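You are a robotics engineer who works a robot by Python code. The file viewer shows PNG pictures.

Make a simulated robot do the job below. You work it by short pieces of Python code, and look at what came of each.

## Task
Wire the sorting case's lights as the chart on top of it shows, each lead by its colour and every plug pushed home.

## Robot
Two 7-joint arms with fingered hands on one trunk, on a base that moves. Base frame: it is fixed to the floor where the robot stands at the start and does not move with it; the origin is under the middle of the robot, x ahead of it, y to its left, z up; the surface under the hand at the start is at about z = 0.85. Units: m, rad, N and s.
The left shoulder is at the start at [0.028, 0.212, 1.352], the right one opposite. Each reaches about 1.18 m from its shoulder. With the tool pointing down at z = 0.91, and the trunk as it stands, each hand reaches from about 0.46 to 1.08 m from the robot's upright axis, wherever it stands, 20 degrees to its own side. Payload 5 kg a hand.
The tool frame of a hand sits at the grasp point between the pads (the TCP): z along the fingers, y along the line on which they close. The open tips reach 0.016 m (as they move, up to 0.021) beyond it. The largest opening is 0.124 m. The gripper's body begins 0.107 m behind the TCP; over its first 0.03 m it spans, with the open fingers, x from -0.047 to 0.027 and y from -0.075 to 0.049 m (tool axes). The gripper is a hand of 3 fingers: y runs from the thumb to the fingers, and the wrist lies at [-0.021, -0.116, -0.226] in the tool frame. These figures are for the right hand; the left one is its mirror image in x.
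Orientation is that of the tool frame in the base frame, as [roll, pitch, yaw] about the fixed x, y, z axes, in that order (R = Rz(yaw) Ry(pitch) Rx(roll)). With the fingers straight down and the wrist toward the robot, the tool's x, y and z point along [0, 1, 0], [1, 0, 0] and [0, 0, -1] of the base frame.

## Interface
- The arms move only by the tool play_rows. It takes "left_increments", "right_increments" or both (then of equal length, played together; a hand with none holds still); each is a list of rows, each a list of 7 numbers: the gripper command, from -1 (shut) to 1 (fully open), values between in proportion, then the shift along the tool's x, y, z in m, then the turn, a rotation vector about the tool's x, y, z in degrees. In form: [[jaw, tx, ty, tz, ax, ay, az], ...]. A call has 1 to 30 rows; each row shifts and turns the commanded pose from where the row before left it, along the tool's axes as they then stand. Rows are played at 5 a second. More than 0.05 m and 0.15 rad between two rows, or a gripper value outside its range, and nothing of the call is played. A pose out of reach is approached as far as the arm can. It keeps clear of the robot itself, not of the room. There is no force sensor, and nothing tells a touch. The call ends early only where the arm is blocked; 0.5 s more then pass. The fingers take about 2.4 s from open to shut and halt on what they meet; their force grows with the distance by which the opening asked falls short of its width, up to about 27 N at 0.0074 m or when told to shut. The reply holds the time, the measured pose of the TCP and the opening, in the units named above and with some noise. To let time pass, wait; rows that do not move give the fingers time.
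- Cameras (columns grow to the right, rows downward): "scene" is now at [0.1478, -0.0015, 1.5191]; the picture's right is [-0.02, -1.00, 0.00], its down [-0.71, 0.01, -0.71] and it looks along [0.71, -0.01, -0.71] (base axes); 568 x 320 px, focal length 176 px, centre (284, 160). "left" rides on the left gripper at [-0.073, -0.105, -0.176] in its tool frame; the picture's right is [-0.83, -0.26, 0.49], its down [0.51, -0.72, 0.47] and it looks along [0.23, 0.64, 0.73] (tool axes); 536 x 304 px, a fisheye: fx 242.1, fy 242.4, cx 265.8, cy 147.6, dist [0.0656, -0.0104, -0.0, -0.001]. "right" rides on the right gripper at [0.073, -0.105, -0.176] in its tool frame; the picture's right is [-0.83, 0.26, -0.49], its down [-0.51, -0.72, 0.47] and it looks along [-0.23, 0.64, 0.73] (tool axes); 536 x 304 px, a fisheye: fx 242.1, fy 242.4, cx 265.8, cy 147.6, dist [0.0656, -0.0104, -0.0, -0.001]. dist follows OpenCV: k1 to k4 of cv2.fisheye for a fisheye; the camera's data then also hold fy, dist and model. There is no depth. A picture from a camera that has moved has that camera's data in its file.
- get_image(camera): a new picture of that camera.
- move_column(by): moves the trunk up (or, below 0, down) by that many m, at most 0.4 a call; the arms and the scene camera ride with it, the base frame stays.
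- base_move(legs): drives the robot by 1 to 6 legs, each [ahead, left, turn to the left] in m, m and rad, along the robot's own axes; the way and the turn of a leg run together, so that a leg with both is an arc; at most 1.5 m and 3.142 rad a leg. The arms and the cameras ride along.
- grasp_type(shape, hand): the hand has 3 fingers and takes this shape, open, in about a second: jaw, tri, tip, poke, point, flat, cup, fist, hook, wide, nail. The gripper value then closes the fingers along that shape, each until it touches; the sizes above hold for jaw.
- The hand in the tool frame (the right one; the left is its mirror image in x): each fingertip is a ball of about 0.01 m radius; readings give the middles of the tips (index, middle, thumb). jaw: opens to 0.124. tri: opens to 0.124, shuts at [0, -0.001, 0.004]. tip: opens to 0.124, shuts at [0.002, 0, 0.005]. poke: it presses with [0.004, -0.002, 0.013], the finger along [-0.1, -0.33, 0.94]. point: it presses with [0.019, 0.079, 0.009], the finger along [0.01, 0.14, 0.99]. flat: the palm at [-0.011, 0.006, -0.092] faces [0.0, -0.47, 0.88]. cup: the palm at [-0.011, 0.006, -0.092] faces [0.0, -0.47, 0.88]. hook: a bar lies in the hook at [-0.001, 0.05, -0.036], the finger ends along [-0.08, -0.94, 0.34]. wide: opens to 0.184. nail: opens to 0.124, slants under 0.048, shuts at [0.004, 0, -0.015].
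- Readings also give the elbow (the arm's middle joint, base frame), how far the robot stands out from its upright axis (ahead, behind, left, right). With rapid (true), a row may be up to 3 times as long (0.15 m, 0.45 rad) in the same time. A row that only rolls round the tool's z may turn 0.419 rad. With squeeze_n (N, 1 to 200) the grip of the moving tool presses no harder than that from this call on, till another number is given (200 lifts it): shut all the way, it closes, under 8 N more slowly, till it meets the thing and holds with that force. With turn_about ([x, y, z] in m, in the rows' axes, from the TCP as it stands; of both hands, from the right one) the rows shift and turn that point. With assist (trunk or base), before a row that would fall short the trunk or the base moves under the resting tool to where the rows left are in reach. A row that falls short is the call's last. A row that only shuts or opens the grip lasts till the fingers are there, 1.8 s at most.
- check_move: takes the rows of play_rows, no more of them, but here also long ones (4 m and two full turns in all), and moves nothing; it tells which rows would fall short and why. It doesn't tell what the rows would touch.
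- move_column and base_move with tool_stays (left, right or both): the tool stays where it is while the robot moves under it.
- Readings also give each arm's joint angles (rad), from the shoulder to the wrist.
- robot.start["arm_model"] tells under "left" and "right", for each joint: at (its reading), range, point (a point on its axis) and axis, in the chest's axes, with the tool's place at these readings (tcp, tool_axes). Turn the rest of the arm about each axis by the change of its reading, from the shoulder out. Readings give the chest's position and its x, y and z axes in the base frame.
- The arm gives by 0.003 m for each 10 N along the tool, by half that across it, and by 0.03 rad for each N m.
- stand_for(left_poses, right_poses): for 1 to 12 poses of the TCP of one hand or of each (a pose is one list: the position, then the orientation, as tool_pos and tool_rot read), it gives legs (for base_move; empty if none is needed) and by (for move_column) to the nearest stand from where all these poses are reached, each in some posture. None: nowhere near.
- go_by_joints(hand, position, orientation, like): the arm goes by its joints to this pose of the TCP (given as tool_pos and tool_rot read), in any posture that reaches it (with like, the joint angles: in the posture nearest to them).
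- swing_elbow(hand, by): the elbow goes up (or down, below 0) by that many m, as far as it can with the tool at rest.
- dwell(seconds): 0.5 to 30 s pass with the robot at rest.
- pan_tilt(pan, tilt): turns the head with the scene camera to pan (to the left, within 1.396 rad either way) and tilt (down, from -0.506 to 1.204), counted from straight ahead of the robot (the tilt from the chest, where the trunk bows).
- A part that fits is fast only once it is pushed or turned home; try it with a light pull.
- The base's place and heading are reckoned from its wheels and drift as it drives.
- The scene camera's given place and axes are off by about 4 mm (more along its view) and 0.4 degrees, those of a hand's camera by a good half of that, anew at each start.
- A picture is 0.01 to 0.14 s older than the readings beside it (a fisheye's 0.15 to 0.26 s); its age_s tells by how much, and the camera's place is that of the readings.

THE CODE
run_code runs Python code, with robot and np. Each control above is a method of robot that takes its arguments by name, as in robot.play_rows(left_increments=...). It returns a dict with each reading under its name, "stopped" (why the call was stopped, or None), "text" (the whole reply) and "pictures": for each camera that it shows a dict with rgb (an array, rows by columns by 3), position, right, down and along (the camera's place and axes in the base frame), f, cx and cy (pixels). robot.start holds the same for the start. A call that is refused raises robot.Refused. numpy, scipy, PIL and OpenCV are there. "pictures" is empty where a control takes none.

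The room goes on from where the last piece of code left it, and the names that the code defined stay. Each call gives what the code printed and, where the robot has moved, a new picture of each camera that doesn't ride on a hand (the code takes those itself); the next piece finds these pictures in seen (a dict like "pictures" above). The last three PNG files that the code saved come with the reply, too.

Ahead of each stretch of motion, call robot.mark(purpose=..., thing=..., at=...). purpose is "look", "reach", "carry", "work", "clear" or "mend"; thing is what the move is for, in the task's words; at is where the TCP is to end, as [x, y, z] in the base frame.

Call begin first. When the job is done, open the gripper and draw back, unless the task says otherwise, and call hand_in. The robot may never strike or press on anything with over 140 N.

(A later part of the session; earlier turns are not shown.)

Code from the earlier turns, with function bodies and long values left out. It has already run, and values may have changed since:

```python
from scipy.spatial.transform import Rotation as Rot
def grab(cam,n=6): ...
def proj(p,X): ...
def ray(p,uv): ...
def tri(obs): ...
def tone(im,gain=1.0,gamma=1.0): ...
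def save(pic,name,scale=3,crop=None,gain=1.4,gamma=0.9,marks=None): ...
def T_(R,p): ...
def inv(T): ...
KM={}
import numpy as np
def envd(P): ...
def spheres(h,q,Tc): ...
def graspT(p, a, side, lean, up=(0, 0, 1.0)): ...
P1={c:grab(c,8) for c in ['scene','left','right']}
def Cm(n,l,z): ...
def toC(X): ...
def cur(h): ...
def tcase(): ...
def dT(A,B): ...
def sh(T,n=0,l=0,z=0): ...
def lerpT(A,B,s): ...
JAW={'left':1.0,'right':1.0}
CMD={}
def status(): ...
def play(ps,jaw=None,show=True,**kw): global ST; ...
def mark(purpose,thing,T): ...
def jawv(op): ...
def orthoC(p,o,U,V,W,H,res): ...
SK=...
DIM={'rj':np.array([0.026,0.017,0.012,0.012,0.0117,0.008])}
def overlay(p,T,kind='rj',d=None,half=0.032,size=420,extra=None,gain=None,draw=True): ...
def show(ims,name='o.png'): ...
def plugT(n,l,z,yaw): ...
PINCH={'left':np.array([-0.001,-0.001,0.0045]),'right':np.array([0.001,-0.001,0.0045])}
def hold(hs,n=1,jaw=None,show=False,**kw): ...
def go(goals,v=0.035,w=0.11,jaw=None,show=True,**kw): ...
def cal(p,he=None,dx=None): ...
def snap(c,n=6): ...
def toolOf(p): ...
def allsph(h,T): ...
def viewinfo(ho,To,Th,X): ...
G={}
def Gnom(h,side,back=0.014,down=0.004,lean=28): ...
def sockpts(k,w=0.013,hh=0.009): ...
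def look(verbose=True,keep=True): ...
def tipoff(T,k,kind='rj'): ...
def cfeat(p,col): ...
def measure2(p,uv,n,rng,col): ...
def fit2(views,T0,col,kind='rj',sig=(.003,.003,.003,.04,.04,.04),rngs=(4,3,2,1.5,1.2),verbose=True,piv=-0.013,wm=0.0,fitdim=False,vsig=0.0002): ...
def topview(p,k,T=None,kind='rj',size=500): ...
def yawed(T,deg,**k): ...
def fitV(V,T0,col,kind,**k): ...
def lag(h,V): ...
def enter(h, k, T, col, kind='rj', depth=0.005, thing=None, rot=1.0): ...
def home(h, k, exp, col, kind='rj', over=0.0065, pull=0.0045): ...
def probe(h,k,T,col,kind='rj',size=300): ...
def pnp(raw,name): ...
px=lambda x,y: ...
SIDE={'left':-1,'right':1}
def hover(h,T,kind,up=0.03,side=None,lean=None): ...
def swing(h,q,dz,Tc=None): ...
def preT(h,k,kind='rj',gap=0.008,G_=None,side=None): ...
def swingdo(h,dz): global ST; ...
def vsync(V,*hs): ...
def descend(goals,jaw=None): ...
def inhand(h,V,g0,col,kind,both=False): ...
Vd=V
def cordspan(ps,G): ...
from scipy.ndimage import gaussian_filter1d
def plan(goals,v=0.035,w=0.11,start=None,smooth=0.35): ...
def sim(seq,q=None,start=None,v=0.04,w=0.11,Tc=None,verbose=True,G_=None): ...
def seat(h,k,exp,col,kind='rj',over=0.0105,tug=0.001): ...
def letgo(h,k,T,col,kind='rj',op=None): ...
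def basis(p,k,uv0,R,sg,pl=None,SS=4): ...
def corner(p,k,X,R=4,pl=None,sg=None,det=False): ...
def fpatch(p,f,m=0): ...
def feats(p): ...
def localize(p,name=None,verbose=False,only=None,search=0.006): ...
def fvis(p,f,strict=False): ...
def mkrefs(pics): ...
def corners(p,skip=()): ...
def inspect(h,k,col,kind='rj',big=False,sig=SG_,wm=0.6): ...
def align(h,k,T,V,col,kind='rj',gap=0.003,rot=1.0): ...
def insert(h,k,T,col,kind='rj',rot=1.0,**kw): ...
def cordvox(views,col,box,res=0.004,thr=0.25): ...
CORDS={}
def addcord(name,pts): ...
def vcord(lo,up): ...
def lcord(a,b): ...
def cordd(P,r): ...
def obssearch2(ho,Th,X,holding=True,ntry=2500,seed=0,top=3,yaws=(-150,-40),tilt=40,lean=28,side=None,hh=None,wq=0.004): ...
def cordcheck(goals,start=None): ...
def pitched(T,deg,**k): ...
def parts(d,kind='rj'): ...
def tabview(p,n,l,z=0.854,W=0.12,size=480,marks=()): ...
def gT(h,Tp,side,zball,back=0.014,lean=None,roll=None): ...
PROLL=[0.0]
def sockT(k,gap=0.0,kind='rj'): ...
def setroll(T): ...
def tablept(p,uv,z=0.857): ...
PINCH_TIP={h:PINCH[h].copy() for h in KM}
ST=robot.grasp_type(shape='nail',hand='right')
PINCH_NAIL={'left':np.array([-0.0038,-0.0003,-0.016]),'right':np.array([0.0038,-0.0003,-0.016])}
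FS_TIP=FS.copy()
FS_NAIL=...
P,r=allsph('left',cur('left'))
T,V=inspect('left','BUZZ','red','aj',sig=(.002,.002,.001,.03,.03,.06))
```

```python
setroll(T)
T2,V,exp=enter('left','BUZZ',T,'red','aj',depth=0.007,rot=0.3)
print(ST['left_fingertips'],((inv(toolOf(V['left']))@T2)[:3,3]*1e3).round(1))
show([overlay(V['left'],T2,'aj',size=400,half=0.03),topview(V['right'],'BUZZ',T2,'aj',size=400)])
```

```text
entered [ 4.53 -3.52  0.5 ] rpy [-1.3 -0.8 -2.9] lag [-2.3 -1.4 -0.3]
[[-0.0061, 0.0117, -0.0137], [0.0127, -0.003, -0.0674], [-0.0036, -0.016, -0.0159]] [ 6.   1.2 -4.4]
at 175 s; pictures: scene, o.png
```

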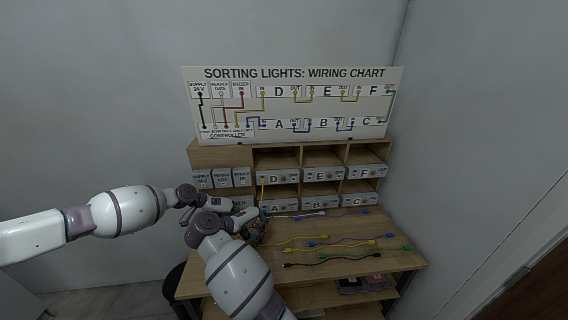

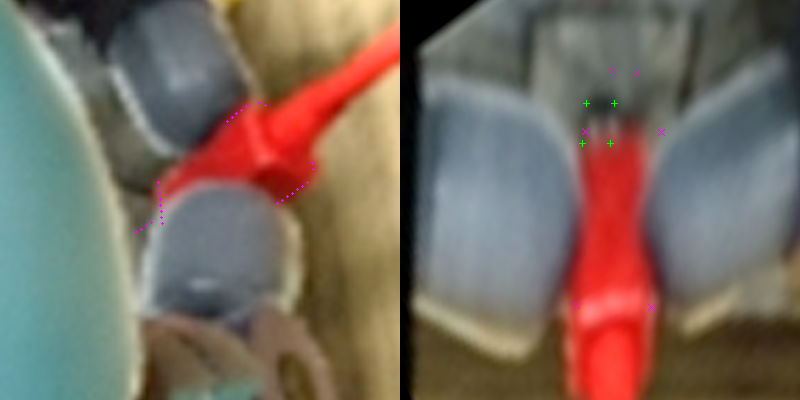

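```python
V={c:localize(snap(c,12),verbose=True) for c in KM}
T2=fitV(V,sockT('BUZZ',-0.005,'aj'),'red','aj',sig=(.002,.001,.001,.05,.04,.04));print(tipoff(T2,'BUZZ','aj'),lag('left',V),cur('left')[:3,3]-CMD['left'][:3,3])
show([overlay(V['right'],T2,'aj',size=500,half=0.025),topview(V['right'],'BUZZ',T2,'aj',size=500)])
```

```text
left cSCAN cSCAN cDATA cDATA | dropped cBZin tBZin cDATA cBZin cBZin [ 0.4 -1.3  1.2  0.5 -0.  -0.5] e 1.0
right Aout Bout Dout Ein A Ai | dropped  [-0.8  0.1  0.2 -0.5 -0.2 -0.1] e 0.6
plug [-0.0099  0.3164  0.8974] rpy [-0.8 -1.1 -2.8] d [-0.9 -2.   0.2] sd [0.6 0.2 0.4] [1.3 1.3 0.6] n [18, 40] mad px 0.32 
[ 4.11 -3.31  0.77] [-2.3 -1.4 -0.3] [-0.00205817  0.00080002  0.00012184]
at 175 s; pictures: o.png
```

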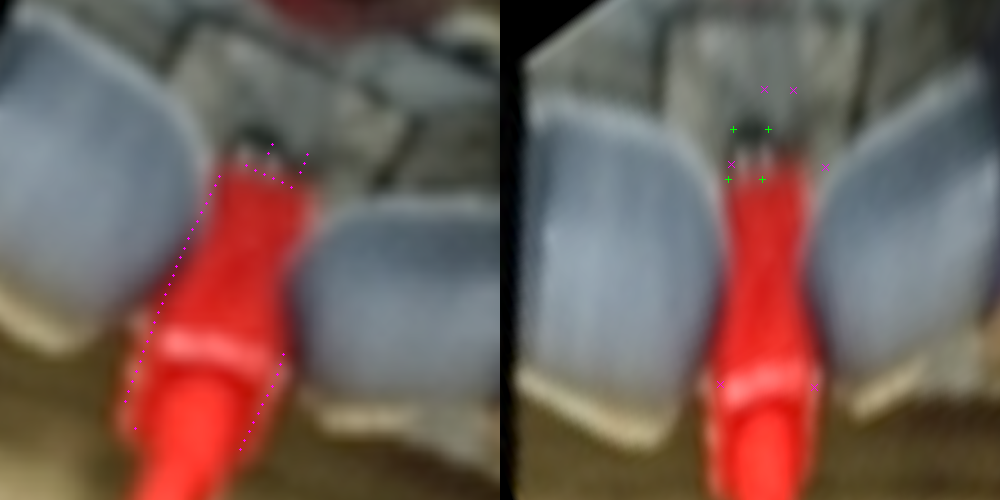

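```python
go({'left':[sh(CMD['left'],n=0.0055,z=-0.0005)]},v=0.003,show=False,squeeze_n=14)
T2,im,V=probe('left','BUZZ',sh(sockT('BUZZ',-0.008,'aj')),'red','aj',size=450);print(ST['left_fingertips'])
show([overlay(V['left'],T2,'aj',size=450,half=0.03),im])
```

```text
face [-7.3 -0.6  0.8] rpy [-1.2 -0.6  1.5] lag [-5.  -0.4  0.9] read [-5.1 -0.8  1.2] inhand [ 5.5 -0.1 -4.5]
[[-0.0061, 0.012, -0.0156], [0.0128, -0.0025, -0.0712], [-0.0028, -0.0149, -0.0173]]
at 176 s; pictures: scene, o.png
```

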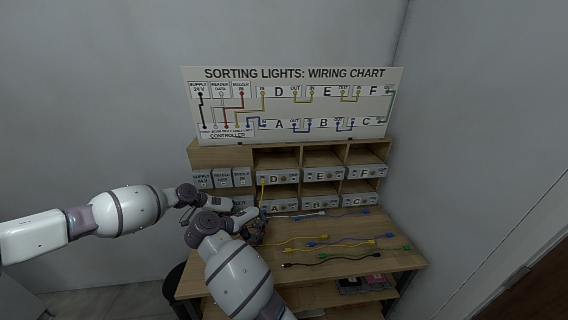

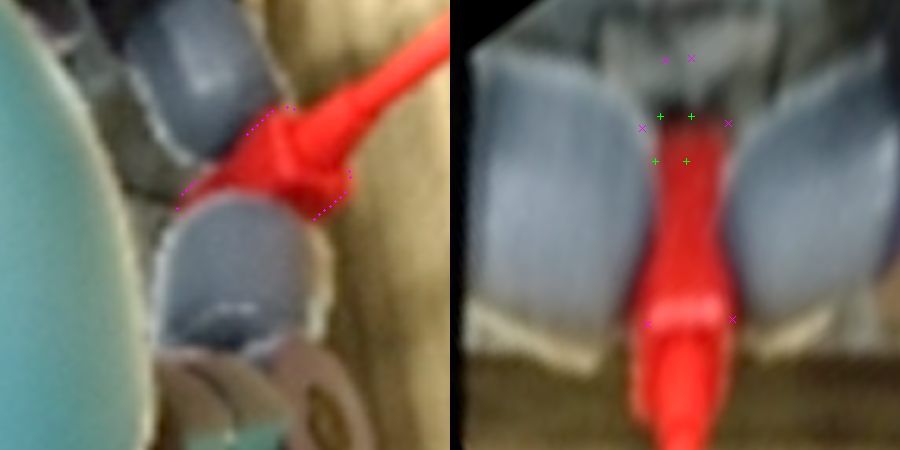

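```python
save(V['right'],'r.png',5,crop=(0,0,200,110),gain=2.0)
S=grab('scene',8);save(S,'s.png',9,crop=(175,165,275,235),gain=1.6)
T_l=cur('left');_,P,r=spheres('left',np.array(ST['left_joint angles']),tcase());print(np.c_[P,r,envd(P)-r].round(3)[6:])
print(ST['left_fingertips'])
```

```text
[[-0.164  0.505  1.125  0.065  0.111]
 [-0.097  0.427  1.114  0.046  0.051]
 [-0.077  0.486  1.064  0.046  0.044]
 [-0.068  0.42   1.053  0.042  0.026]
 [-0.154  0.431  1.009  0.026  0.131]
 [-0.063  0.393  1.024  0.036  0.034]
 [-0.051  0.365  0.999  0.032  0.023]
 [-0.043  0.316  0.986  0.03   0.014]
 [-0.046  0.375  0.957  0.022  0.024]
 [-0.031  0.29   0.956  0.02   0.011]
 [-0.029  0.361  0.921  0.013  0.016]]
[[-0.0061, 0.012, -0.0156], [0.0128, -0.0025, -0.0712], [-0.0028, -0.0149, -0.0173]]
at 176 s; pictures: r.png, s.png
```

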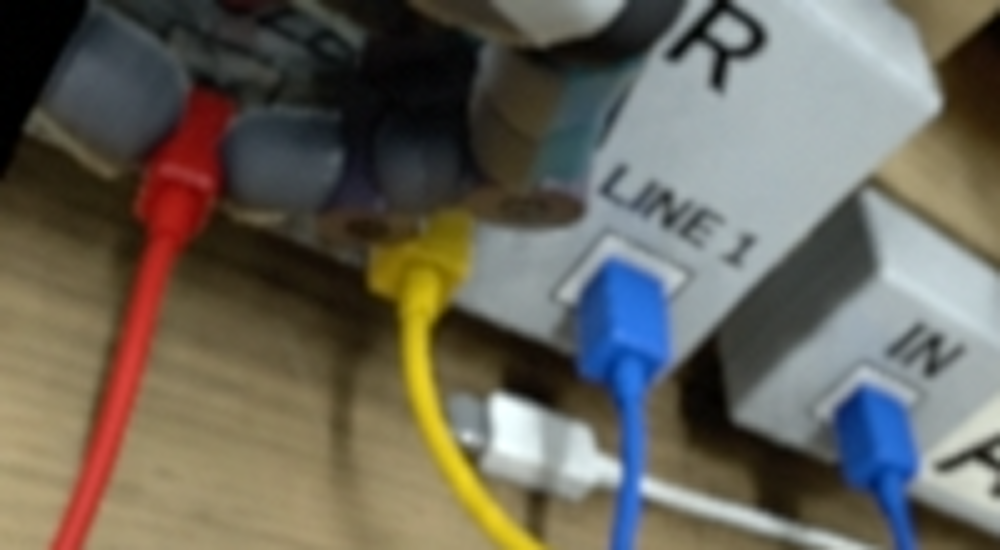

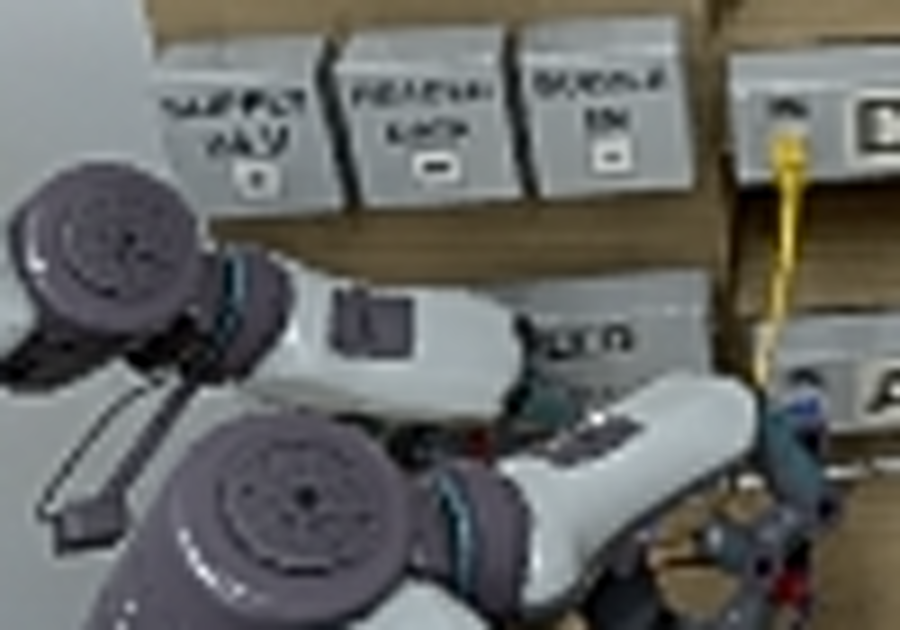

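```python
lib24='''
def setshape(h,shape):
    global ST
    ST=robot.grasp_type(shape=shape,hand=h);PINCH[h]=(PINCH_NAIL if shape=='nail' else PINCH_TIP)[h];JAW[h]=1.0
def regripT(h,k,face,kind,back=0.016,roll=5,side=None,up=0.0005):
    return gT(h,plugT(face,SK[k][0],SK[k][1],0),SIDE[h] if side is None else side,SK[k][1]+up,back,28,roll)
def nail2tip(h,k,face,col,kind,unload):
    mark('work','the %s lead'%col,CMD[h])
    go({h:[sh(CMD[h],n=-unload)]},v=0.004,show=False)
    hold([h],1,jaw={h:jawv(DIM[kind][1]+0.012)})
    A=sh(CMD[h],n=-0.022,z=0.04);go({h:[A]},v=0.015,show=False)
    setshape(h,'tip');B=regripT(h,k,face,kind)
    ps=plan({h:[sh(B,n=-0.012,z=0.03)]},v=0.01);hold([h],1,jaw={h:jawv(DIM[kind][1]+0.012)});play(ps,show=False)
    return B
'''
exec(lib24)
B=nail2tip('left','BUZZ',-0.0075,'red','aj',0.0045)
V=look();vsync(V,'left')
T2=fitV(V,sockT('BUZZ',-0.007,'aj'),'red','aj',sig=(.003,.001,.001,.1,.05,.05),wm=0.5);print(tipoff(T2,'BUZZ','aj'))
show([overlay(V['left'],T2,'aj',size=450,half=0.03),topview(V['right'],'BUZZ',T2,'aj',size=450)])
```

```text
left SCAN | dropped  [ 0.  -0.2  0.1  0.1  0.  -0. ] e 0.1
right Aout Bout Dout Ein A Ai | dropped cBUZZ [-0.3  0.2 -0.4 -0.3  0.   0. ] e 0.5
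sync left [-1.  -0.2  0.4] [-0.11  0.22 -0.27]; 
plug [-0.0078  0.3188  0.8962] rpy [-1.4 -3.5  0.7] d [-0.8 -0.3 -1.5] sd [0.6 0.2 0.4] [1.  1.3 0.4] n [32, 63] mad px 0.18 
[ 6.13 -0.02  0.15]
at 184 s; pictures: scene, o.png
```

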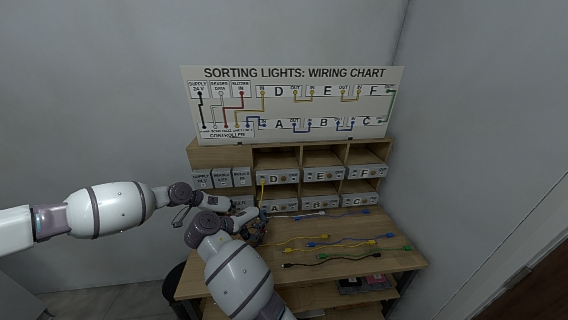

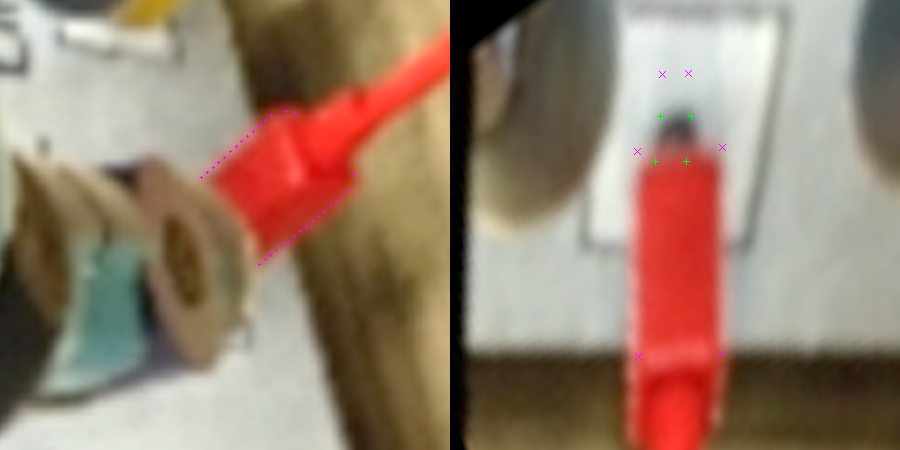

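```python
FS=FS_TIP
B=regripT('left','BUZZ',T2[0,3],'aj',up=-0.0007)
mark('work','the red lead',sh(B,n=0.008))
go({'left':[sh(B,n=-0.003,z=0.008),B]},v=0.009,show=False)
hold(['left'],1,jaw={'left':-1},squeeze_n=20)
print(ST['left_fingertips'])
PROLL[0]=0
go({'left':[sh(CMD['left'],n=0.006,z=0.0003)]},v=0.003,show=False)
T3,im,V=probe('left','BUZZ',sockT('BUZZ',-0.011,'aj'),'red','aj',size=400)
show([overlay(V['left'],T3,'aj',size=400,half=0.03),im])
```

```text
[[-0.0031, 0.0117, 0.0051], [0.0128, -0.0048, -0.0627], [-0.0002, -0.0145, 0.0028]]
face [-6.9 -0.1 -0. ] rpy [ 0.6 -2.4  0.4] lag [-3.  -0.5  0.1] read [-2.4  0.3 -0.1] inhand [11.5 -1.5 10.7]
at 189 s; pictures: scene, o.png
```

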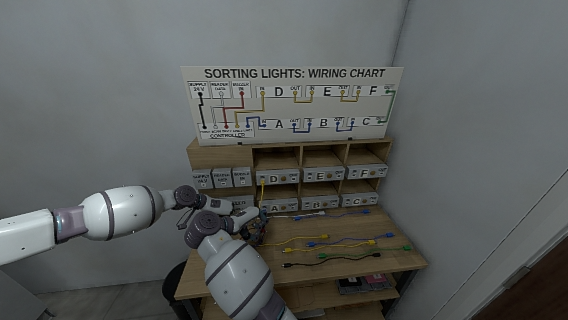

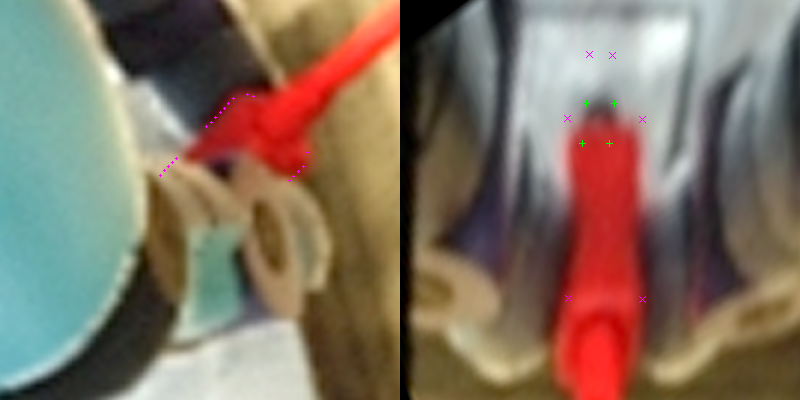

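```python
ims=[]
for dn,dz in[(0.005,-0.0012),(0.005,-0.0006)]:
    go({'left':[sh(CMD['left'],n=dn,z=dz)]},v=0.003,show=False,squeeze_n=200)
    T3,im,V=probe('left','BUZZ',sh(T3,n=0.002),'red','aj',size=400);ims.append(im);print(ST['left_fingertips'])
    if lag('left',V)[0]<-7.5: break
show(ims)
```

```text
face [-6.1 -0.5 -0.1] rpy [ 0.9 -4.4  1.1] lag [-6.3 -1.2  0.8] read [-7.3 -1.1  0.4] inhand [10.9 -1.7 10. ]
[[-0.0031, 0.0117, 0.0051], [0.0126, -0.0028, -0.071], [-0.0007, -0.0155, 0.0044]]
face [-1.1 -0.2  0.3] rpy [ 1.4 -5.2  1.7] lag [-6.6 -0.5  1.9] read [-6.3 -0.3  1.8] inhand [11.1 -1.3 10.2]
[[-0.0031, 0.0117, 0.0051], [0.0126, -0.0028, -0.071], [-0.0025, -0.0133, 0.004]]
at 191 s; pictures: scene, o.png
```

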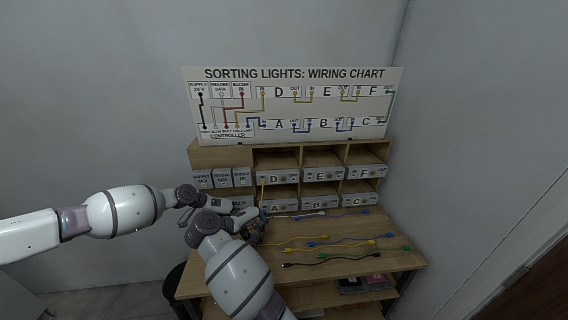

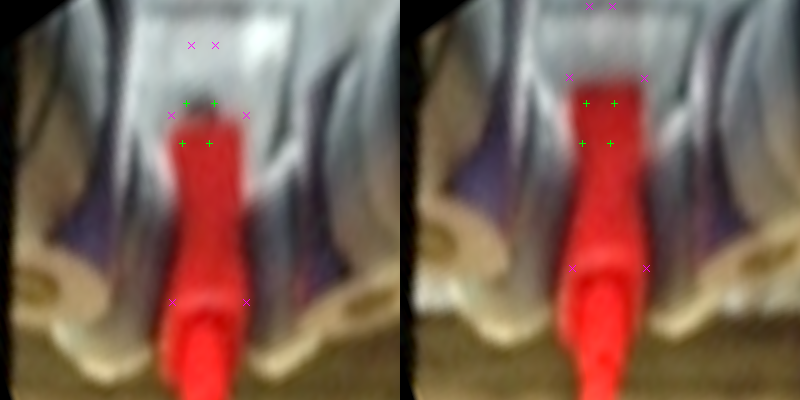

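```python
go({'left':[sh(CMD['left'],n=0.0035,z=-0.0003)]},v=0.003,show=False)
T3,im1,V=probe('left','BUZZ',sockT('BUZZ',-0.0135,'aj'),'red','aj',size=330)
go({'left':[sh(CMD['left'],n=-0.0115,z=0.0025)]},v=0.005,show=False)
T3,im2,V=probe('left','BUZZ',sockT('BUZZ',-0.0135,'aj'),'red','aj',size=330)
ims=[im1,im2]
if T3[0,3]>-0.0013:
    T3,im,V=letgo('left','BUZZ',sockT('BUZZ',-0.0135,'aj'),'red','aj');ims.append(im)
show(ims+[overlay(V['right'],toolOf(V['right'])@G['right'],'aj',size=330)])
```

```text
face [-1.4 -0.2 -0.3] rpy [ 0.5 -2.1  0.4] lag [-9.5 -0.6  2.1] read [-9.4 -0.3  2.2] inhand [10.1 -1.4 10.1]
face [-1.3 -0.5 -0.3] rpy [ 0.3 -1.2 -0.1] lag [ 1.2 -0.5  0. ] read [ 0.2 -1.1 -0.3] inhand [10.6 -1.1 11.1]
face [-1.1 -0.3 -0.1] rpy [ 0.3 -2.3 -0.1] lag [ 0.4 -0.4 -0.7] read [ 2.2 -0.1 -1. ] inhand [12.  -1.1 10.7]
at 195 s; pictures: scene, o.png
```

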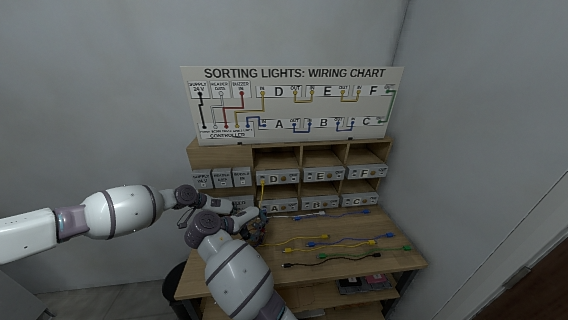

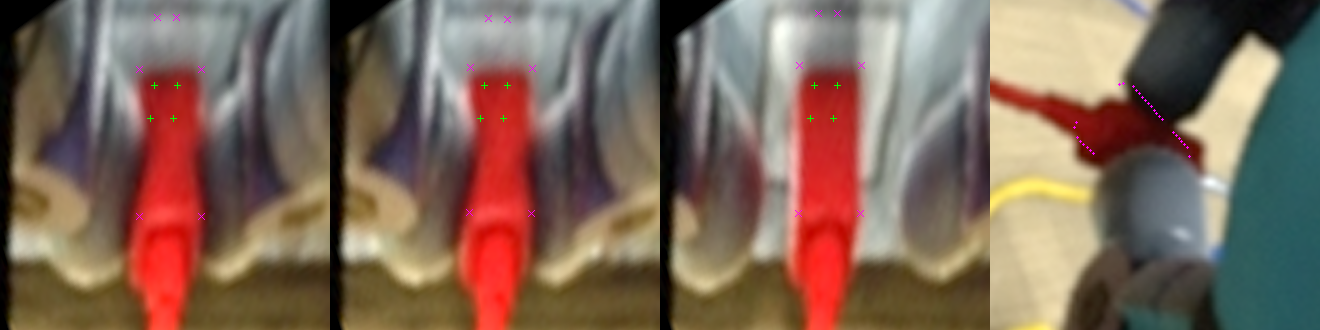

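```python
best=None
for yw in(-25,-15,0,15,25):
    g=G['right']@T_(np.eye(3),[-0.0125,0,0])@T_(Rot.from_euler('z',yw,degrees=True).as_matrix(),[0,0,0])@T_(np.eye(3),[0.0125,0,0])
    T=fit2([V['right']],toolOf(V['right'])@g,'red','aj',sig=(.002,.002,.001,.1,.1,.15),rngs=(5,4,3,2,1.5,1.2),wm=0.5);print(yw,dT(G['right'],inv(toolOf(V['right']))@T).round(3))
    if yw==15: Tk=T
print(ST['right_fingertips'],toolOf(V['left'])[:3,3])
show([overlay(V['right'],Tk,'aj',size=500,half=0.03),overlay(V['right'],Tk,'aj',size=500,half=0.03,draw=False,gain=4)])
```

```text
plug [-0.1921  0.1528  0.9659] rpy [  15.6    5.4 -144.7] d [ 0.7 -3.2 -1.2] sd [2.  1.3 0.9] [5.6 5.1 7.2] n [8] mad px 0.19 
-25 [-1.0000e-03 -7.0000e-03 -0.0000e+00 -2.7400e+00 -4.1680e+00 -1.9074e+01]
plug [-0.1906  0.1501  0.9672] rpy [  19.2    2.  -132.7] d [ 0.7 -2.7 -0.7] sd [2.  1.2 0.9] [5.7 5.2 6.9] n [7] mad px 0.12 
-15 [-0.00e+00 -4.00e-03  0.00e+00 -3.70e-01 -3.91e+00 -6.53e+00]
plug [-0.1883  0.1479  0.9681] rpy [  20.4    0.2 -121. ] d [ 0.4 -1.9 -0.4] sd [1.9 1.1 0.9] [5.7 5.3 6.3] n [6] mad px 0.05 
0 [ 0.000e+00 -1.000e-03  0.000e+00  3.050e-01 -1.685e+00  5.147e+00]
plug [-0.1857  0.1464  0.969 ] rpy [  20.4   -1.6 -110.7] d [ 0.1 -1.1 -0.1] sd [1.9 0.7 0.9] [5.7 5.2 3.3] n [7] mad px 0.04 
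15 [-0.0000e+00  2.0000e-03 -0.0000e+00  2.1700e-01  1.7700e-01  1.5371e+01]
plug [-0.1811  0.1455  0.971 ] rpy [ 19.2  -6.9 -97. ] d [0.  0.8 0.1] sd [1.9 0.5 1. ] [4.8 5.6 1.6] n [5] mad px 0.09 
25 [-2.0000e-03  7.0000e-03  0.0000e+00  6.9000e-02 -1.9300e-01  3.0059e+01]
[[0.0047, 0.0168, -0.0154], [-0.0134, -0.0036, -0.0671], [0.0027, -0.0114, -0.0175]] [-0.01666946  0.3179976   0.90066371]
at 195 s; pictures: o.png
```

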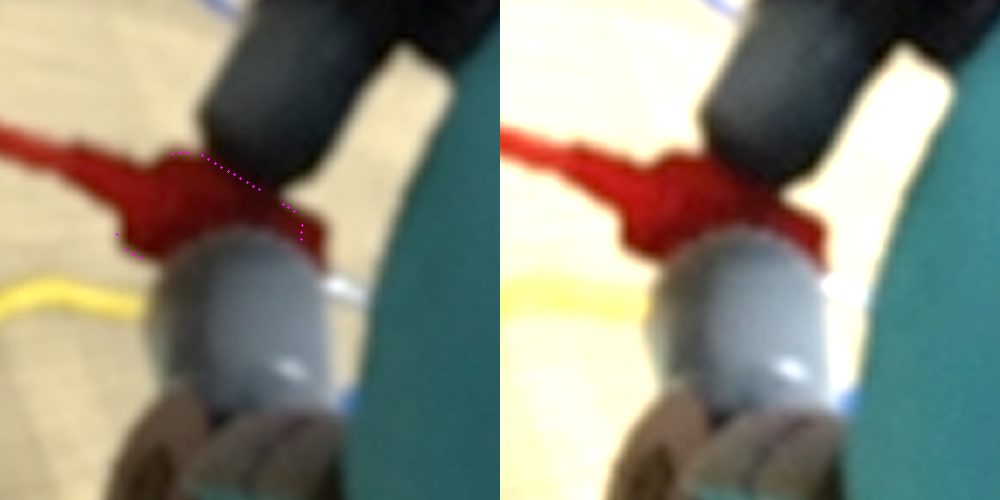

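```python
def about(g,ax,deg,x=-0.0125,z=0.0): return g@T_(np.eye(3),[x,0,z])@T_(Rot.from_euler(ax,deg,degrees=True).as_matrix(),[0,0,0])@T_(np.eye(3),[-x,0,-z])
ims=[]
for pt in(-15,-28):
    T=fit2([V['right']],toolOf(V['right'])@about(G['right'],'y',pt),'red','aj',sig=(.002,.001,.0015,.1,.15,.05),rngs=(5,4,3,2,1.5,1.2),wm=0.7);print(pt,dT(G['right'],inv(toolOf(V['right']))@T).round(3))
    ims.append(overlay(V['right'],T,'aj',size=450,half=0.03))
show(ims)
```

```text
plug [-0.1887  0.1486  0.971 ] rpy [  20.8  -13.8 -131. ] d [ 0.1 -0.6 -1. ] sd [2.  0.8 1. ] [5.7 3.9 2.6] n [10] mad px 0.06 
-15 [-0.000e+00 -0.000e+00  3.000e-03  3.190e-01 -1.825e+01  5.720e-01]
plug [-0.1889  0.1495  0.9729] rpy [  21.6  -21.2 -134.6] d [ 0.  -0.5 -0.8] sd [2.  0.7 1.1] [5.7 4.1 2.6] n [17] mad px 0.07 
-28 [-1.000e-03 -0.000e+00  5.000e-03  1.430e-01 -2.635e+01 -2.800e-02]
at 195 s; pictures: o.png
```

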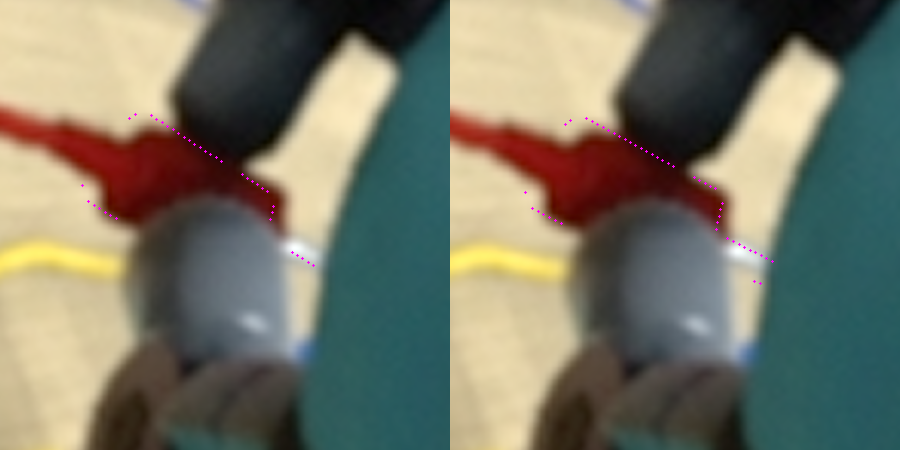

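```python
G['right']=inv(toolOf(V['right']))@T@T_(np.eye(3),[0.002,0,0]);Glev=about(G['right'],'y',26.3,x=-0.015,z=0.004)
print((G['right'][:3,3]*1e3).round(1),(Glev[:3,3]*1e3).round(1),Glev[:3,:3].round(2))
FS=FS_NAIL;PROLL[0]=0
Th=preT('right','BZin','aj',G_=Glev,gap=0.012)
addcord('red',vcord('BUZZ','BZin'))
OB=obssearch2('left',Th,[-0.004,*SK['BZin']],holding=False,top=3,yaws=(-120,-70),tilt=20)
p=cal(P1['left']);im=tone(orthoC(cal(Vd['left']) if False else p,(0,0.30,1.11),(0,-1,0),(0,0,-1),0.14,0.07,0.0002),1.5)
col=im[:,300:400].mean((1,2));i=np.argmin(np.diff(col[220:]))+220;print('box bottom',1.11-i*0.0002)
```

```text
[ -8.2   2.9 -10.6] [-4.8  2.8 -4.4] [[-0.89  0.03 -0.46]
 [ 0.03  1.    0.01]
 [ 0.46 -0.   -0.89]]
c 2.31 [-0.18, -0.02, 0.11, -98.11, -2.19, 7.51] tcp [-0.082  0.374  1.07 ] uv [348.  26.] los 0.009 dist 0.208 cord 0.107 ik err 0.000 arm 0.158 lim 0.35 mut 0.032
c 2.39 [-0.18, -0.0, 0.12, -90.59, 10.47, 13.95] tcp [-0.06   0.4    1.135] uv [404.  28.] los 0.006 dist 0.217 cord 0.143 ik err 0.000 arm 0.169 lim 0.31 mut 0.051
c 2.25 [-0.17, -0.02, 0.1, -101.67, -4.6, 8.68] tcp [-0.082  0.373  1.061] uv [355.  25.] los 0.008 dist 0.200 cord 0.101 ik err 0.000 arm 0.137 lim 0.06 mut 0.033
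box bottom 1.0554000000000001
at 195 s; pictures: none, as the robot has not moved
```

```python
del CORDS['red']
ZBOX=1.0554
Tlev=plugT(-0.014-0.006,SK['BZin'][0],1.039,0);Th=Tlev@inv(Glev);Tp=Th@G['right'];print((Tp@[0.014,0,0,1]).round(4))
To=sh(OB[1],z=-0.003);print(To[:3,3],viewinfo('left',To,Th,[-0.004,SK['BZin'][0],1.053]),viewinfo('left',To,sh(Th,z=0.038),[-0.004,*SK['BZin']]))
L0=CMD['left'];R0=CMD['right']
s={'left':[sh(L0,n=-0.012,z=0.03),yawed(L0,35,n=-0.05,l=0.10,z=0.10),sh(To,l=0.06,z=0.0),sh(To,l=0.01),To],'right':[sh(R0,z=0.01),lerpT(sh(R0,z=0.07),sh(Th,n=-0.17,l=-0.03,z=0.03),0.4),lerpT(sh(R0,z=0.1),sh(Th,n=-0.10,z=0.03),0.85),sh(Th,n=-0.03,z=0.008),Th]}
sim([s],v=0.03);cordcheck(s)
```

```text
[-0.0072  0.2329  1.0523  1.    ]
[-0.08246731  0.37353089  1.06712434] {'uv': array([364.7630901 ,  39.49276057]), 'free': np.float64(39.492759704589844), 'los': np.float64(9.003491529336466e-05), 'dist': np.float64(0.21921004018450574), 'dir': array([-0.81090924, -0.07909803,  0.57980144])} {'uv': array([345.76915475,  23.55043323]), 'free': np.float64(23.550434112548828), 'los': np.float64(0.005884349175429083), 'dist': np.float64(0.20628677648132257), 'dir': array([-0.86171033, -0.08405329,  0.5003902 ])}
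 n 31 l arm 0.041 hand 0.023 lim 0.36 err 0.000 elb [-0.41  0.67  1.33]| r arm 0.071 hand 0.027 lim 0.00 err 0.000 elb [-0.44 -0.13  1.07]| mut -0.009 (24, 10, 13) 
cord clr {'left': np.float64(0.022), 'right': np.float64(0.014)} {'left': 0, 'right': 30}
at 195 s; pictures: none, as the robot has not moved
```

```python
To=sh(OB[1],z=-0.018,n=-0.012)
print(viewinfo('left',To,Th,[-0.004,SK['BZin'][0],1.053]),viewinfo('left',To,sh(Th,z=0.038),[-0.004,*SK['BZin']]))
s={'left':[sh(L0,n=-0.012,z=0.03),yawed(L0,30,n=-0.05,l=0.11,z=0.10),yawed(To,-30,l=0.12,z=0.0,n=-0.02),yawed(To,-8,l=0.07,n=-0.02),To],'right':[lerpT(sh(R0,z=0.03),sh(Th,n=-0.17,l=-0.03,z=0.03),0.1),lerpT(sh(R0,z=0.08),sh(Th,n=-0.16,l=-0.02,z=0.03),0.5),lerpT(sh(R0,z=0.1),sh(Th,n=-0.08,z=0.025),0.9),sh(Th,n=-0.015,z=0.003),Th]}
sim([s,{'right':[sh(Th,z=0.038)]}],v=0.03);cordcheck(s)
```

```text
{'uv': array([348.20432466,  23.78292256]), 'free': np.float64(23.782922744750977), 'los': np.float64(0.006625839056877227), 'dist': np.float64(0.22107763231772906), 'dir': array([-0.85833851, -0.07842984,  0.507054  ])} {'uv': array([327.95797003,   7.69124915]), 'free': np.float64(7.691249370574951), 'los': np.float64(0.004450075346064862), 'dist': np.float64(0.20998272413155866), 'dir': array([-0.90369075, -0.08257386,  0.42014828])}
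 n 32 l arm 0.041 hand 0.023 lim 0.36 err 0.000 elb [-0.41  0.67  1.33]| r arm 0.071 hand 0.027 lim 0.00 err 0.000 elb [-0.44 -0.13  1.07]| mut 0.039 (32, 10, 10) 
 n 3 r arm 0.070 hand 0.027 lim 0.49 err 0.000 elb [-0.43 -0.13  1.09]| mut 0.034 (3, 13, 15) 
cord clr {'left': np.float64(0.022), 'right': np.float64(0.014)} {'left': 0, 'right': 29}
at 195 s; pictures: none, as the robot has not moved
```

```python
mark('mend','the red lead',Th)
go(s,v=0.03,show=False,jaw={'left':jawv(0.024)})
V=look();vsync(V)
T=fitV(V,toolOf(V['right'])@G['right'],'red','aj',rngs=(6,5,4,3,2,1.5,1.2),sig=(.003,.002,.002,.1,.2,.1),wm=0.6);print((T@[0.014,0,0,1]).round(4))
edge=[(0,SK['BZin'][0]+d,ZBOX) for d in(-0.015,-0.008,0.008,0.015)]
show([overlay(V['right'],T,'aj',size=450,half=0.03),overlay(V['left'],T,'aj',size=450,half=0.035,extra=edge)])
```

```text
left POWER SCAN cDATA cDATA cDATA Ai ctl1 tSCAN tBUZZ | dropped  [-0.   0.2  0.3  0.1 -0.  -0.2] e 0.7
right Ai ctl1 | dropped  [ 0.7  0.2  0.5 -0.   0.1 -0.1] e 0.6
sync left [ 0.9  0.5 -1.6] [-0.14  0.29  0.29]; sync right [ 0.7 -0.9 -0.6] [0.01 0.02 0.35]; 
plug [-0.0192  0.2329  1.0459] rpy [-10.  -27.2   4.2] d [0.1 0.1 0.3] sd [0.4 0.3 1. ] [3.7 5.1 0.9] n [21, 14] mad px 0.14 
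[-0.0068  0.2338  1.0523  1.    ]
at 203 s; pictures: scene, o.png
```

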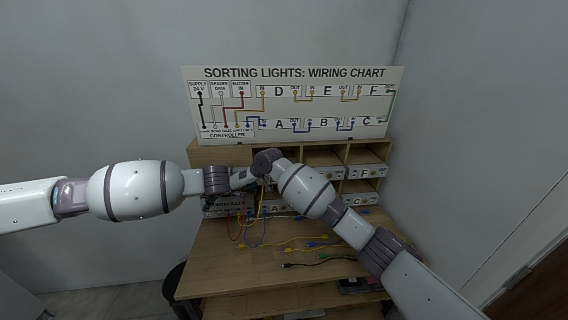

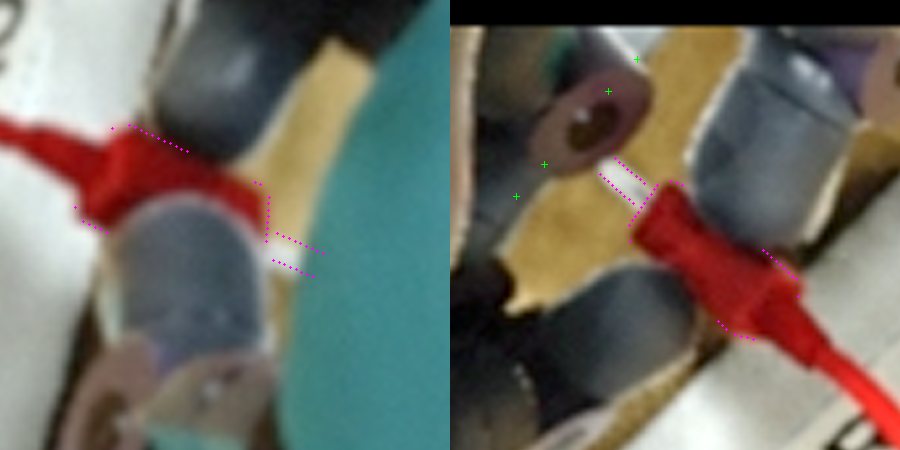

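```python
G['right']=inv(toolOf(V['right']))@T;Glev=about(G['right'],'y',27,x=-0.015,z=0.004)
R0=CMD['right'];zlev=(R0@Glev)[2,3];print(zlev)
mark('mend','the red lead',sh(R0,n=0.0105,z=1.0537-zlev))
go({'right':[sh(R0,n=0.0108,z=-0.001)]},v=0.004,show=False)
go({'right':[sh(R0,n=0.009,z=1.0537-zlev)],'left':[sh(CMD['left'],z=0.008)]},v=0.004,show=False)
V=look()
T=fitV(V,toolOf(V['right'])@Glev,'red','aj',rngs=(6,5,4,3,2,1.5,1.2),sig=(.003,.002,.002,.1,.15,.1),wm=0.6);print((T@[0.014,0,0,1]).round(4),lag('right',V))
show([overlay(V['right'],T,'aj',size=450,half=0.03),overlay(V['left'],T,'aj',size=450,half=0.035,extra=edge)])
```

```text
1.0387486098243035
left cSCAN cSCAN cDATA cDATA cDATA Ai ctl1 | dropped  [ 0.4  0.6  0.1  0.   0.1 -0.2] e 0.9
right POWER cSUP Ai ctl1 ctl2 ctl3 | dropped  [-0.   1.2  0.3 -0.5  0.1  0.2] e 0.7
plug [-0.0099  0.232   1.0555] rpy [-8.8 -1.4 -0.3] d [ 0.4 -0.   0.3] sd [2.7 2.  1.7] [5.7 8.  5.6] n [0, 0] mad px 0.04 
[0.0041 0.2319 1.0558 1.    ] [0.1 0.2 1.3]
at 206 s; pictures: scene, o.png
```

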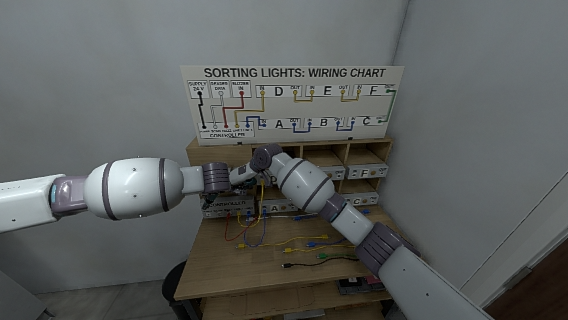

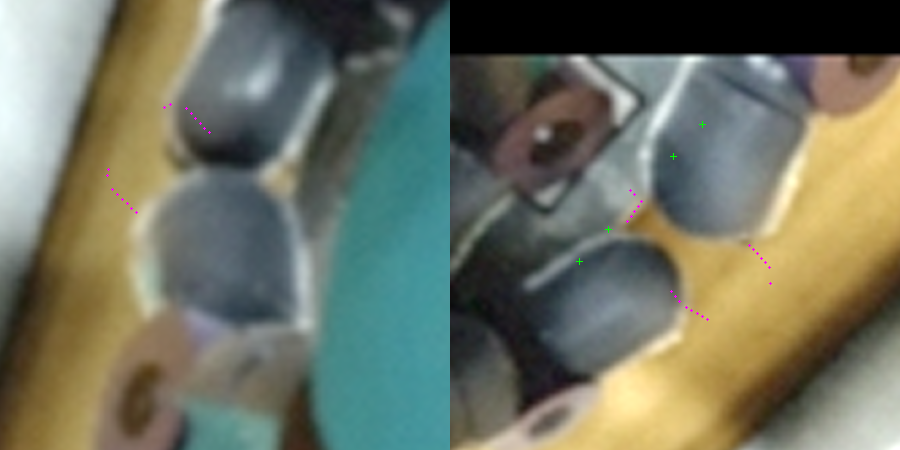

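```python
V=look(verbose=False,keep=False)
save(V['right'],'r.png',2,gain=1.4);save(V['left'],'l.png',2,gain=1.4)
```

```text
at 206 s; pictures: r.png, l.png
```

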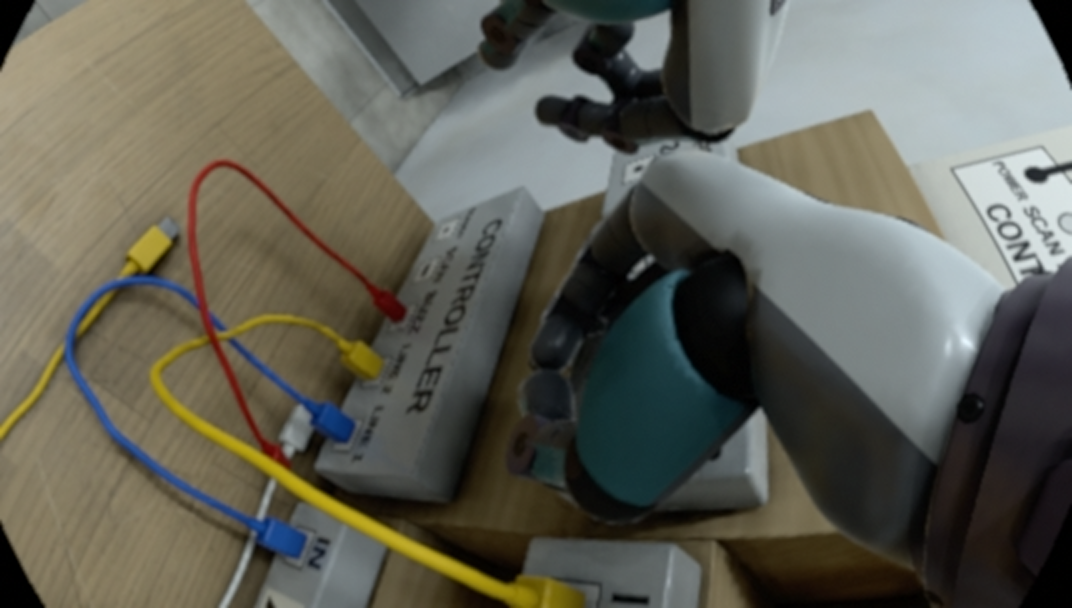

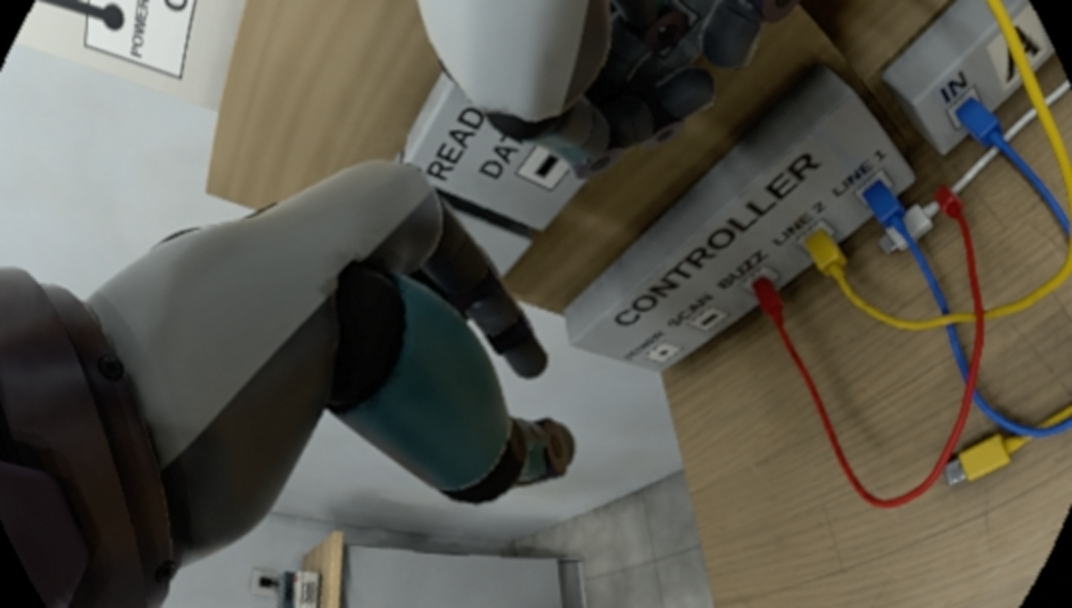

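```python
from scipy.interpolate import splprep,splev
def trace(pa,A,pb,B,n=25):
    # polylines A,B (pixels) of the same cord, end to end: match by dynamic programming on ray distance
    def dens(P,m=160):
        t,u=splprep(np.array(P,float).T,s=0,k=min(3,len(P)-1));return np.array(splev(np.linspace(0,1,m),t)).T
    pa,pb=cal(pa),cal(pb);a=np.array([ray(pa,u) for u in dens(A)]);b=np.array([ray(pb,u) for u in dens(B)]);w=pa['position']-pb['position']
    ab=a@b.T;aw=(a@w)[:,None];bw=(b@w)[None];s=(ab*bw-aw)/(1-ab**2);t=(bw-ab*aw)/(1-ab**2)
    Xa=pa['position']+s[...,None]*a[:,None];Xb=pb['position']+t[...,None]*b[None];D=np.linalg.norm(Xa-Xb,axis=2);X=(Xa+Xb)/2
    Cc=np.full(D.shape,9e9);Cc[0,0]=0;bk={}
    for i in range(len(a)):
        for j in range(len(b)):
            for di,dj in((1,1),(1,0),(0,1),(1,2),(2,1)):
                if i>=di and j>=dj:
                    c=Cc[i-di,j-dj]+D[i,j]*(di+dj)+np.linalg.norm(X[i,j]-X[i-di,j-dj])*0.5
                    if c<Cc[i,j]: Cc[i,j]=c;bk[i,j]=(i-di,j-dj)
    k=(len(a)-1,len(b)-1);P=[k]
    while k in bk: k=bk[k];P.append(k)
    Y=toC(gaussian_filter1d(np.array([X[k] for k in P[::-1]]),2,axis=0,mode='nearest'));L=np.r_[0,np.cumsum(np.linalg.norm(np.diff(Y,axis=0),axis=1))];u=np.arange(0,L[-1],0.02)
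    print('length %.3f miss %.1f mm'%(L[-1],np.mean([D[k] for k in P])*1e3));return np.stack([np.interp(np.r_[u,L[-1]],L,Y[:,k]) for k in range(3)],1)
h2=lambda P:[((x+.5)/2-.5,(y+.5)/2-.5) for x,y in P]
RED=trace(V['left'],h2([(778,322),(800,365),(822,412),(845,465),(866,496),(887,503),(915,494),(945,457),(967,402),(979,345),(977,285),(967,232),(955,212)]),V['right'],h2([(374,290),(325,250),(285,213),(250,178),(224,162),(200,180),(193,225),(198,280),(210,330),(232,385),(252,425),(266,446)]))
print(RED.round(3))
X,e=tri([(V['left'],h2([(946,198)])[0]),(V['right'],h2([(277,457)])[0])]);print(toC(X),e)
for a,b in[((980,314),(211,338)),((905,326),(275,319))]:
    X,e=tri([(V['left'],h2([a])[0]),(V['right'],h2([b])[0])]);print(toC(X),e)
```

```text
length 0.353 miss 0.3 mm
[[-0.032  0.322  0.892]
 [-0.052  0.32   0.893]
 [-0.072  0.319  0.891]
 [-0.092  0.318  0.89 ]
 [-0.112  0.317  0.891]
 [-0.131  0.316  0.893]
 [-0.15   0.311  0.899]
 [-0.163  0.3    0.908]
 [-0.167  0.283  0.903]
 [-0.166  0.271  0.919]
 [-0.162  0.257  0.931]
 [-0.15   0.241  0.933]
 [-0.135  0.228  0.93 ]
 [-0.12   0.217  0.924]
 [-0.103  0.209  0.917]
 [-0.086  0.2    0.912]
 [-0.069  0.194  0.904]
 [-0.053  0.191  0.892]
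 [-0.043  0.19   0.884]]
[-0.02798031  0.18825476  0.87948076] [array([0.32, 0.22]), array([0.38, 0.05])]
[-0.1092404   0.21234104  0.91547897] [array([-0.22, -0.17]), array([-0.25, -0.06])]
[-0.08307059  0.25065592  0.89903437] [array([-1.8 , -1.63]), array([-2.15, -0.62])]
at 206 s; pictures: none, as the robot has not moved
```

```python
FS=FS_TIP
addcord('y1',[(-0.005,0.27,0.897),(-0.04,0.269,0.896),(-0.08,0.25,0.893),(-0.11,0.212,0.912),(-0.128,0.188,0.955),(-0.12,0.165,1.01),(-0.088,0.15,1.055),(-0.045,0.144,1.076),(-0.005,0.144,1.077)])
def pinchT(h,c,a,side,lean,roll=0,up=(0,0,1.)):
    a=np.array(a,float);a/=np.linalg.norm(a);T=graspT(c,a,side,lean,up);T[:3,:3]=Rot.from_rotvec(a*side*np.radians(roll)).as_matrix()@T[:3,:3];T[:3,3]-=T[:3,:3]@PINCH[h];return T
Cp=np.array([-0.143,0.235,0.9305]);L0=CMD['left'];R0=CMD['right']
for lean in(10,25):
    Tpin=pinchT('left',Cp,(0.68,-0.73,0),1,lean,4)
    Tpre=pinchT('left',(-0.16,0.35,0.995),(-0.2,-1,0),1,lean+5,4)
    Rw=pinchT('right',(-0.2,0.10,1.0),(0,-1,0),1,-10)
    s1={'left':[sh(L0,n=-0.04,l=0.03,z=0.0),lerpT(sh(L0,n=-0.06),sh(Tpin,z=0.09,l=0.05),0.7),sh(Tpin,z=0.04)],'right':[sh(R0,n=-0.03,z=0.03),yawed(R0,-35,n=-0.14,l=-0.2,z=0.06),sh(Rw,l=-0.14,z=0.03)]}
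    s2={'left':[Tpin]};s3={'left':[sh(Tpin,z=0.06,n=-0.005,l=0.02),Tpre]}
    q,_=sim([s1,s2,s3]);cordcheck(s1);print(cordd(*allsph('left',Tpin)),q)
```

```text
n 23 l arm 0.163 hand 0.044 lim 0.26 err 0.000 elb [-0.39  0.62  1.24]| r arm 0.060 hand 0.017 lim 0.42 err 0.000 elb [-0.62 -0.32  1.  ]| mut 0.042 (0, 10, 10) 
 n 2 l arm 0.205 hand 0.106 lim 0.26 err 0.000 elb [-0.39  0.61  1.22]| mut 0.117 (0, 10, 10) 
 n 14 l arm 0.197 hand 0.105 lim 0.28 err 0.000 elb [-0.56  0.78  1.31]| mut 0.126 (3, 10, 10) 
cord clr {'left': np.float64(0.035), 'right': np.float64(0.008)} {'left': 25, 'right': 6}
0.030780533535985467 {'left': array([ 1.58010306,  1.27946248, -1.64996698,  2.06684031,  0.90487486,
       -0.68840471,  1.07495724]), 'right': array([ 0.74491014,  0.53850903, -0.48491459,  2.09613906,  0.57138427,
       -1.56719816,  0.6740276 ])}
 n 24 l arm 0.163 hand 0.044 lim 0.33 err 0.000 elb [-0.43  0.66  1.22]| r arm 0.060 hand 0.017 lim 0.42 err 0.000 elb [-0.62 -0.32  1.  ]| mut 0.042 (0, 10, 10) 
 n 2 l arm 0.190 hand 0.103 lim 0.38 err 0.000 elb [-0.43  0.65  1.21]| mut 0.130 (0, 10, 10) 
 n 14 l arm 0.189 hand 0.101 lim 0.32 err 0.000 elb [-0.57  0.79  1.32]| mut 0.140 (2, 10, 10) 
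cord clr {'left': np.float64(0.035), 'right': np.float64(0.008)} {'left': 25, 'right': 6}
0.030846406244249915 {'left': array([ 1.65514184,  1.31811802, -1.79207642,  1.98061346,  1.25017816,
       -0.38916766,  0.87935727]), 'right': array([ 0.74406341,  0.53712585, -0.48344849,  2.09613898,  0.57055518,
       -1.56810391,  0.67261711])}
at 206 s; pictures: none, as the robot has not moved
```

```python
Tpin=pinchT('left',Cp,(0.68,-0.73,0),1,15,4)
s1={'left':[sh(L0,n=-0.04,l=0.03,z=0.0),lerpT(sh(L0,n=-0.06),sh(Tpin,z=0.09,l=0.05),0.7),sh(Tpin,z=0.035)],'right':[sh(R0,n=-0.03,z=0.05),yawed(R0,-35,n=-0.14,l=-0.19,z=0.09),sh(Rw,l=-0.12,z=0.03)]}
sim([s1]);cordcheck(s1)
mark('mend','the red lead',s1['left'][-1])
go(s1,v=0.035,jaw={'left':jawv(0.022),'right':jawv(0.1)},show=False)
setshape('right','tip')
V=look();vsync(V)
def annot(p,pts,name,scale=2,gain=1.4,crop=None):
    p=cal(p);save(p,name,scale,crop,gain=gain,marks=[proj(p,Cm(*x)) for x in pts])
annot(V['left'],list(RED)+[Cp],'l.png');annot(V['right'],list(RED)+[Cp],'r.png')
```

```text
n 23 l arm 0.163 hand 0.044 lim 0.31 err 0.000 elb [-0.4   0.63  1.23]| r arm 0.060 hand 0.017 lim 0.41 err 0.000 elb [-0.61 -0.32  1.  ]| mut 0.042 (0, 10, 10) 
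cord clr {'left': np.float64(0.033), 'right': np.float64(0.022)} {'left': 25, 'right': 0}
left SUP DATA BZin cAout A Ao Ai ctl1 ctl2 tSCAN | dropped  [ 0.4 -0.5 -1.2  0.1  0.2 -0. ] e 0.7
right SCAN Aout Dout Ein A Ao Do Ei ctl1 ctl2 ctl3 | dropped  [-0.6  0.4  0.1 -0.4  0.1 -0.3] e 0.6
sync left [ 0.7 -1.5  1.4] [0.13 0.23 0.05]; sync right [-0.4  1.4  1.1] [-0.28 -0.1  -0.13];
at 217 s; pictures: scene, l.png, r.png
```

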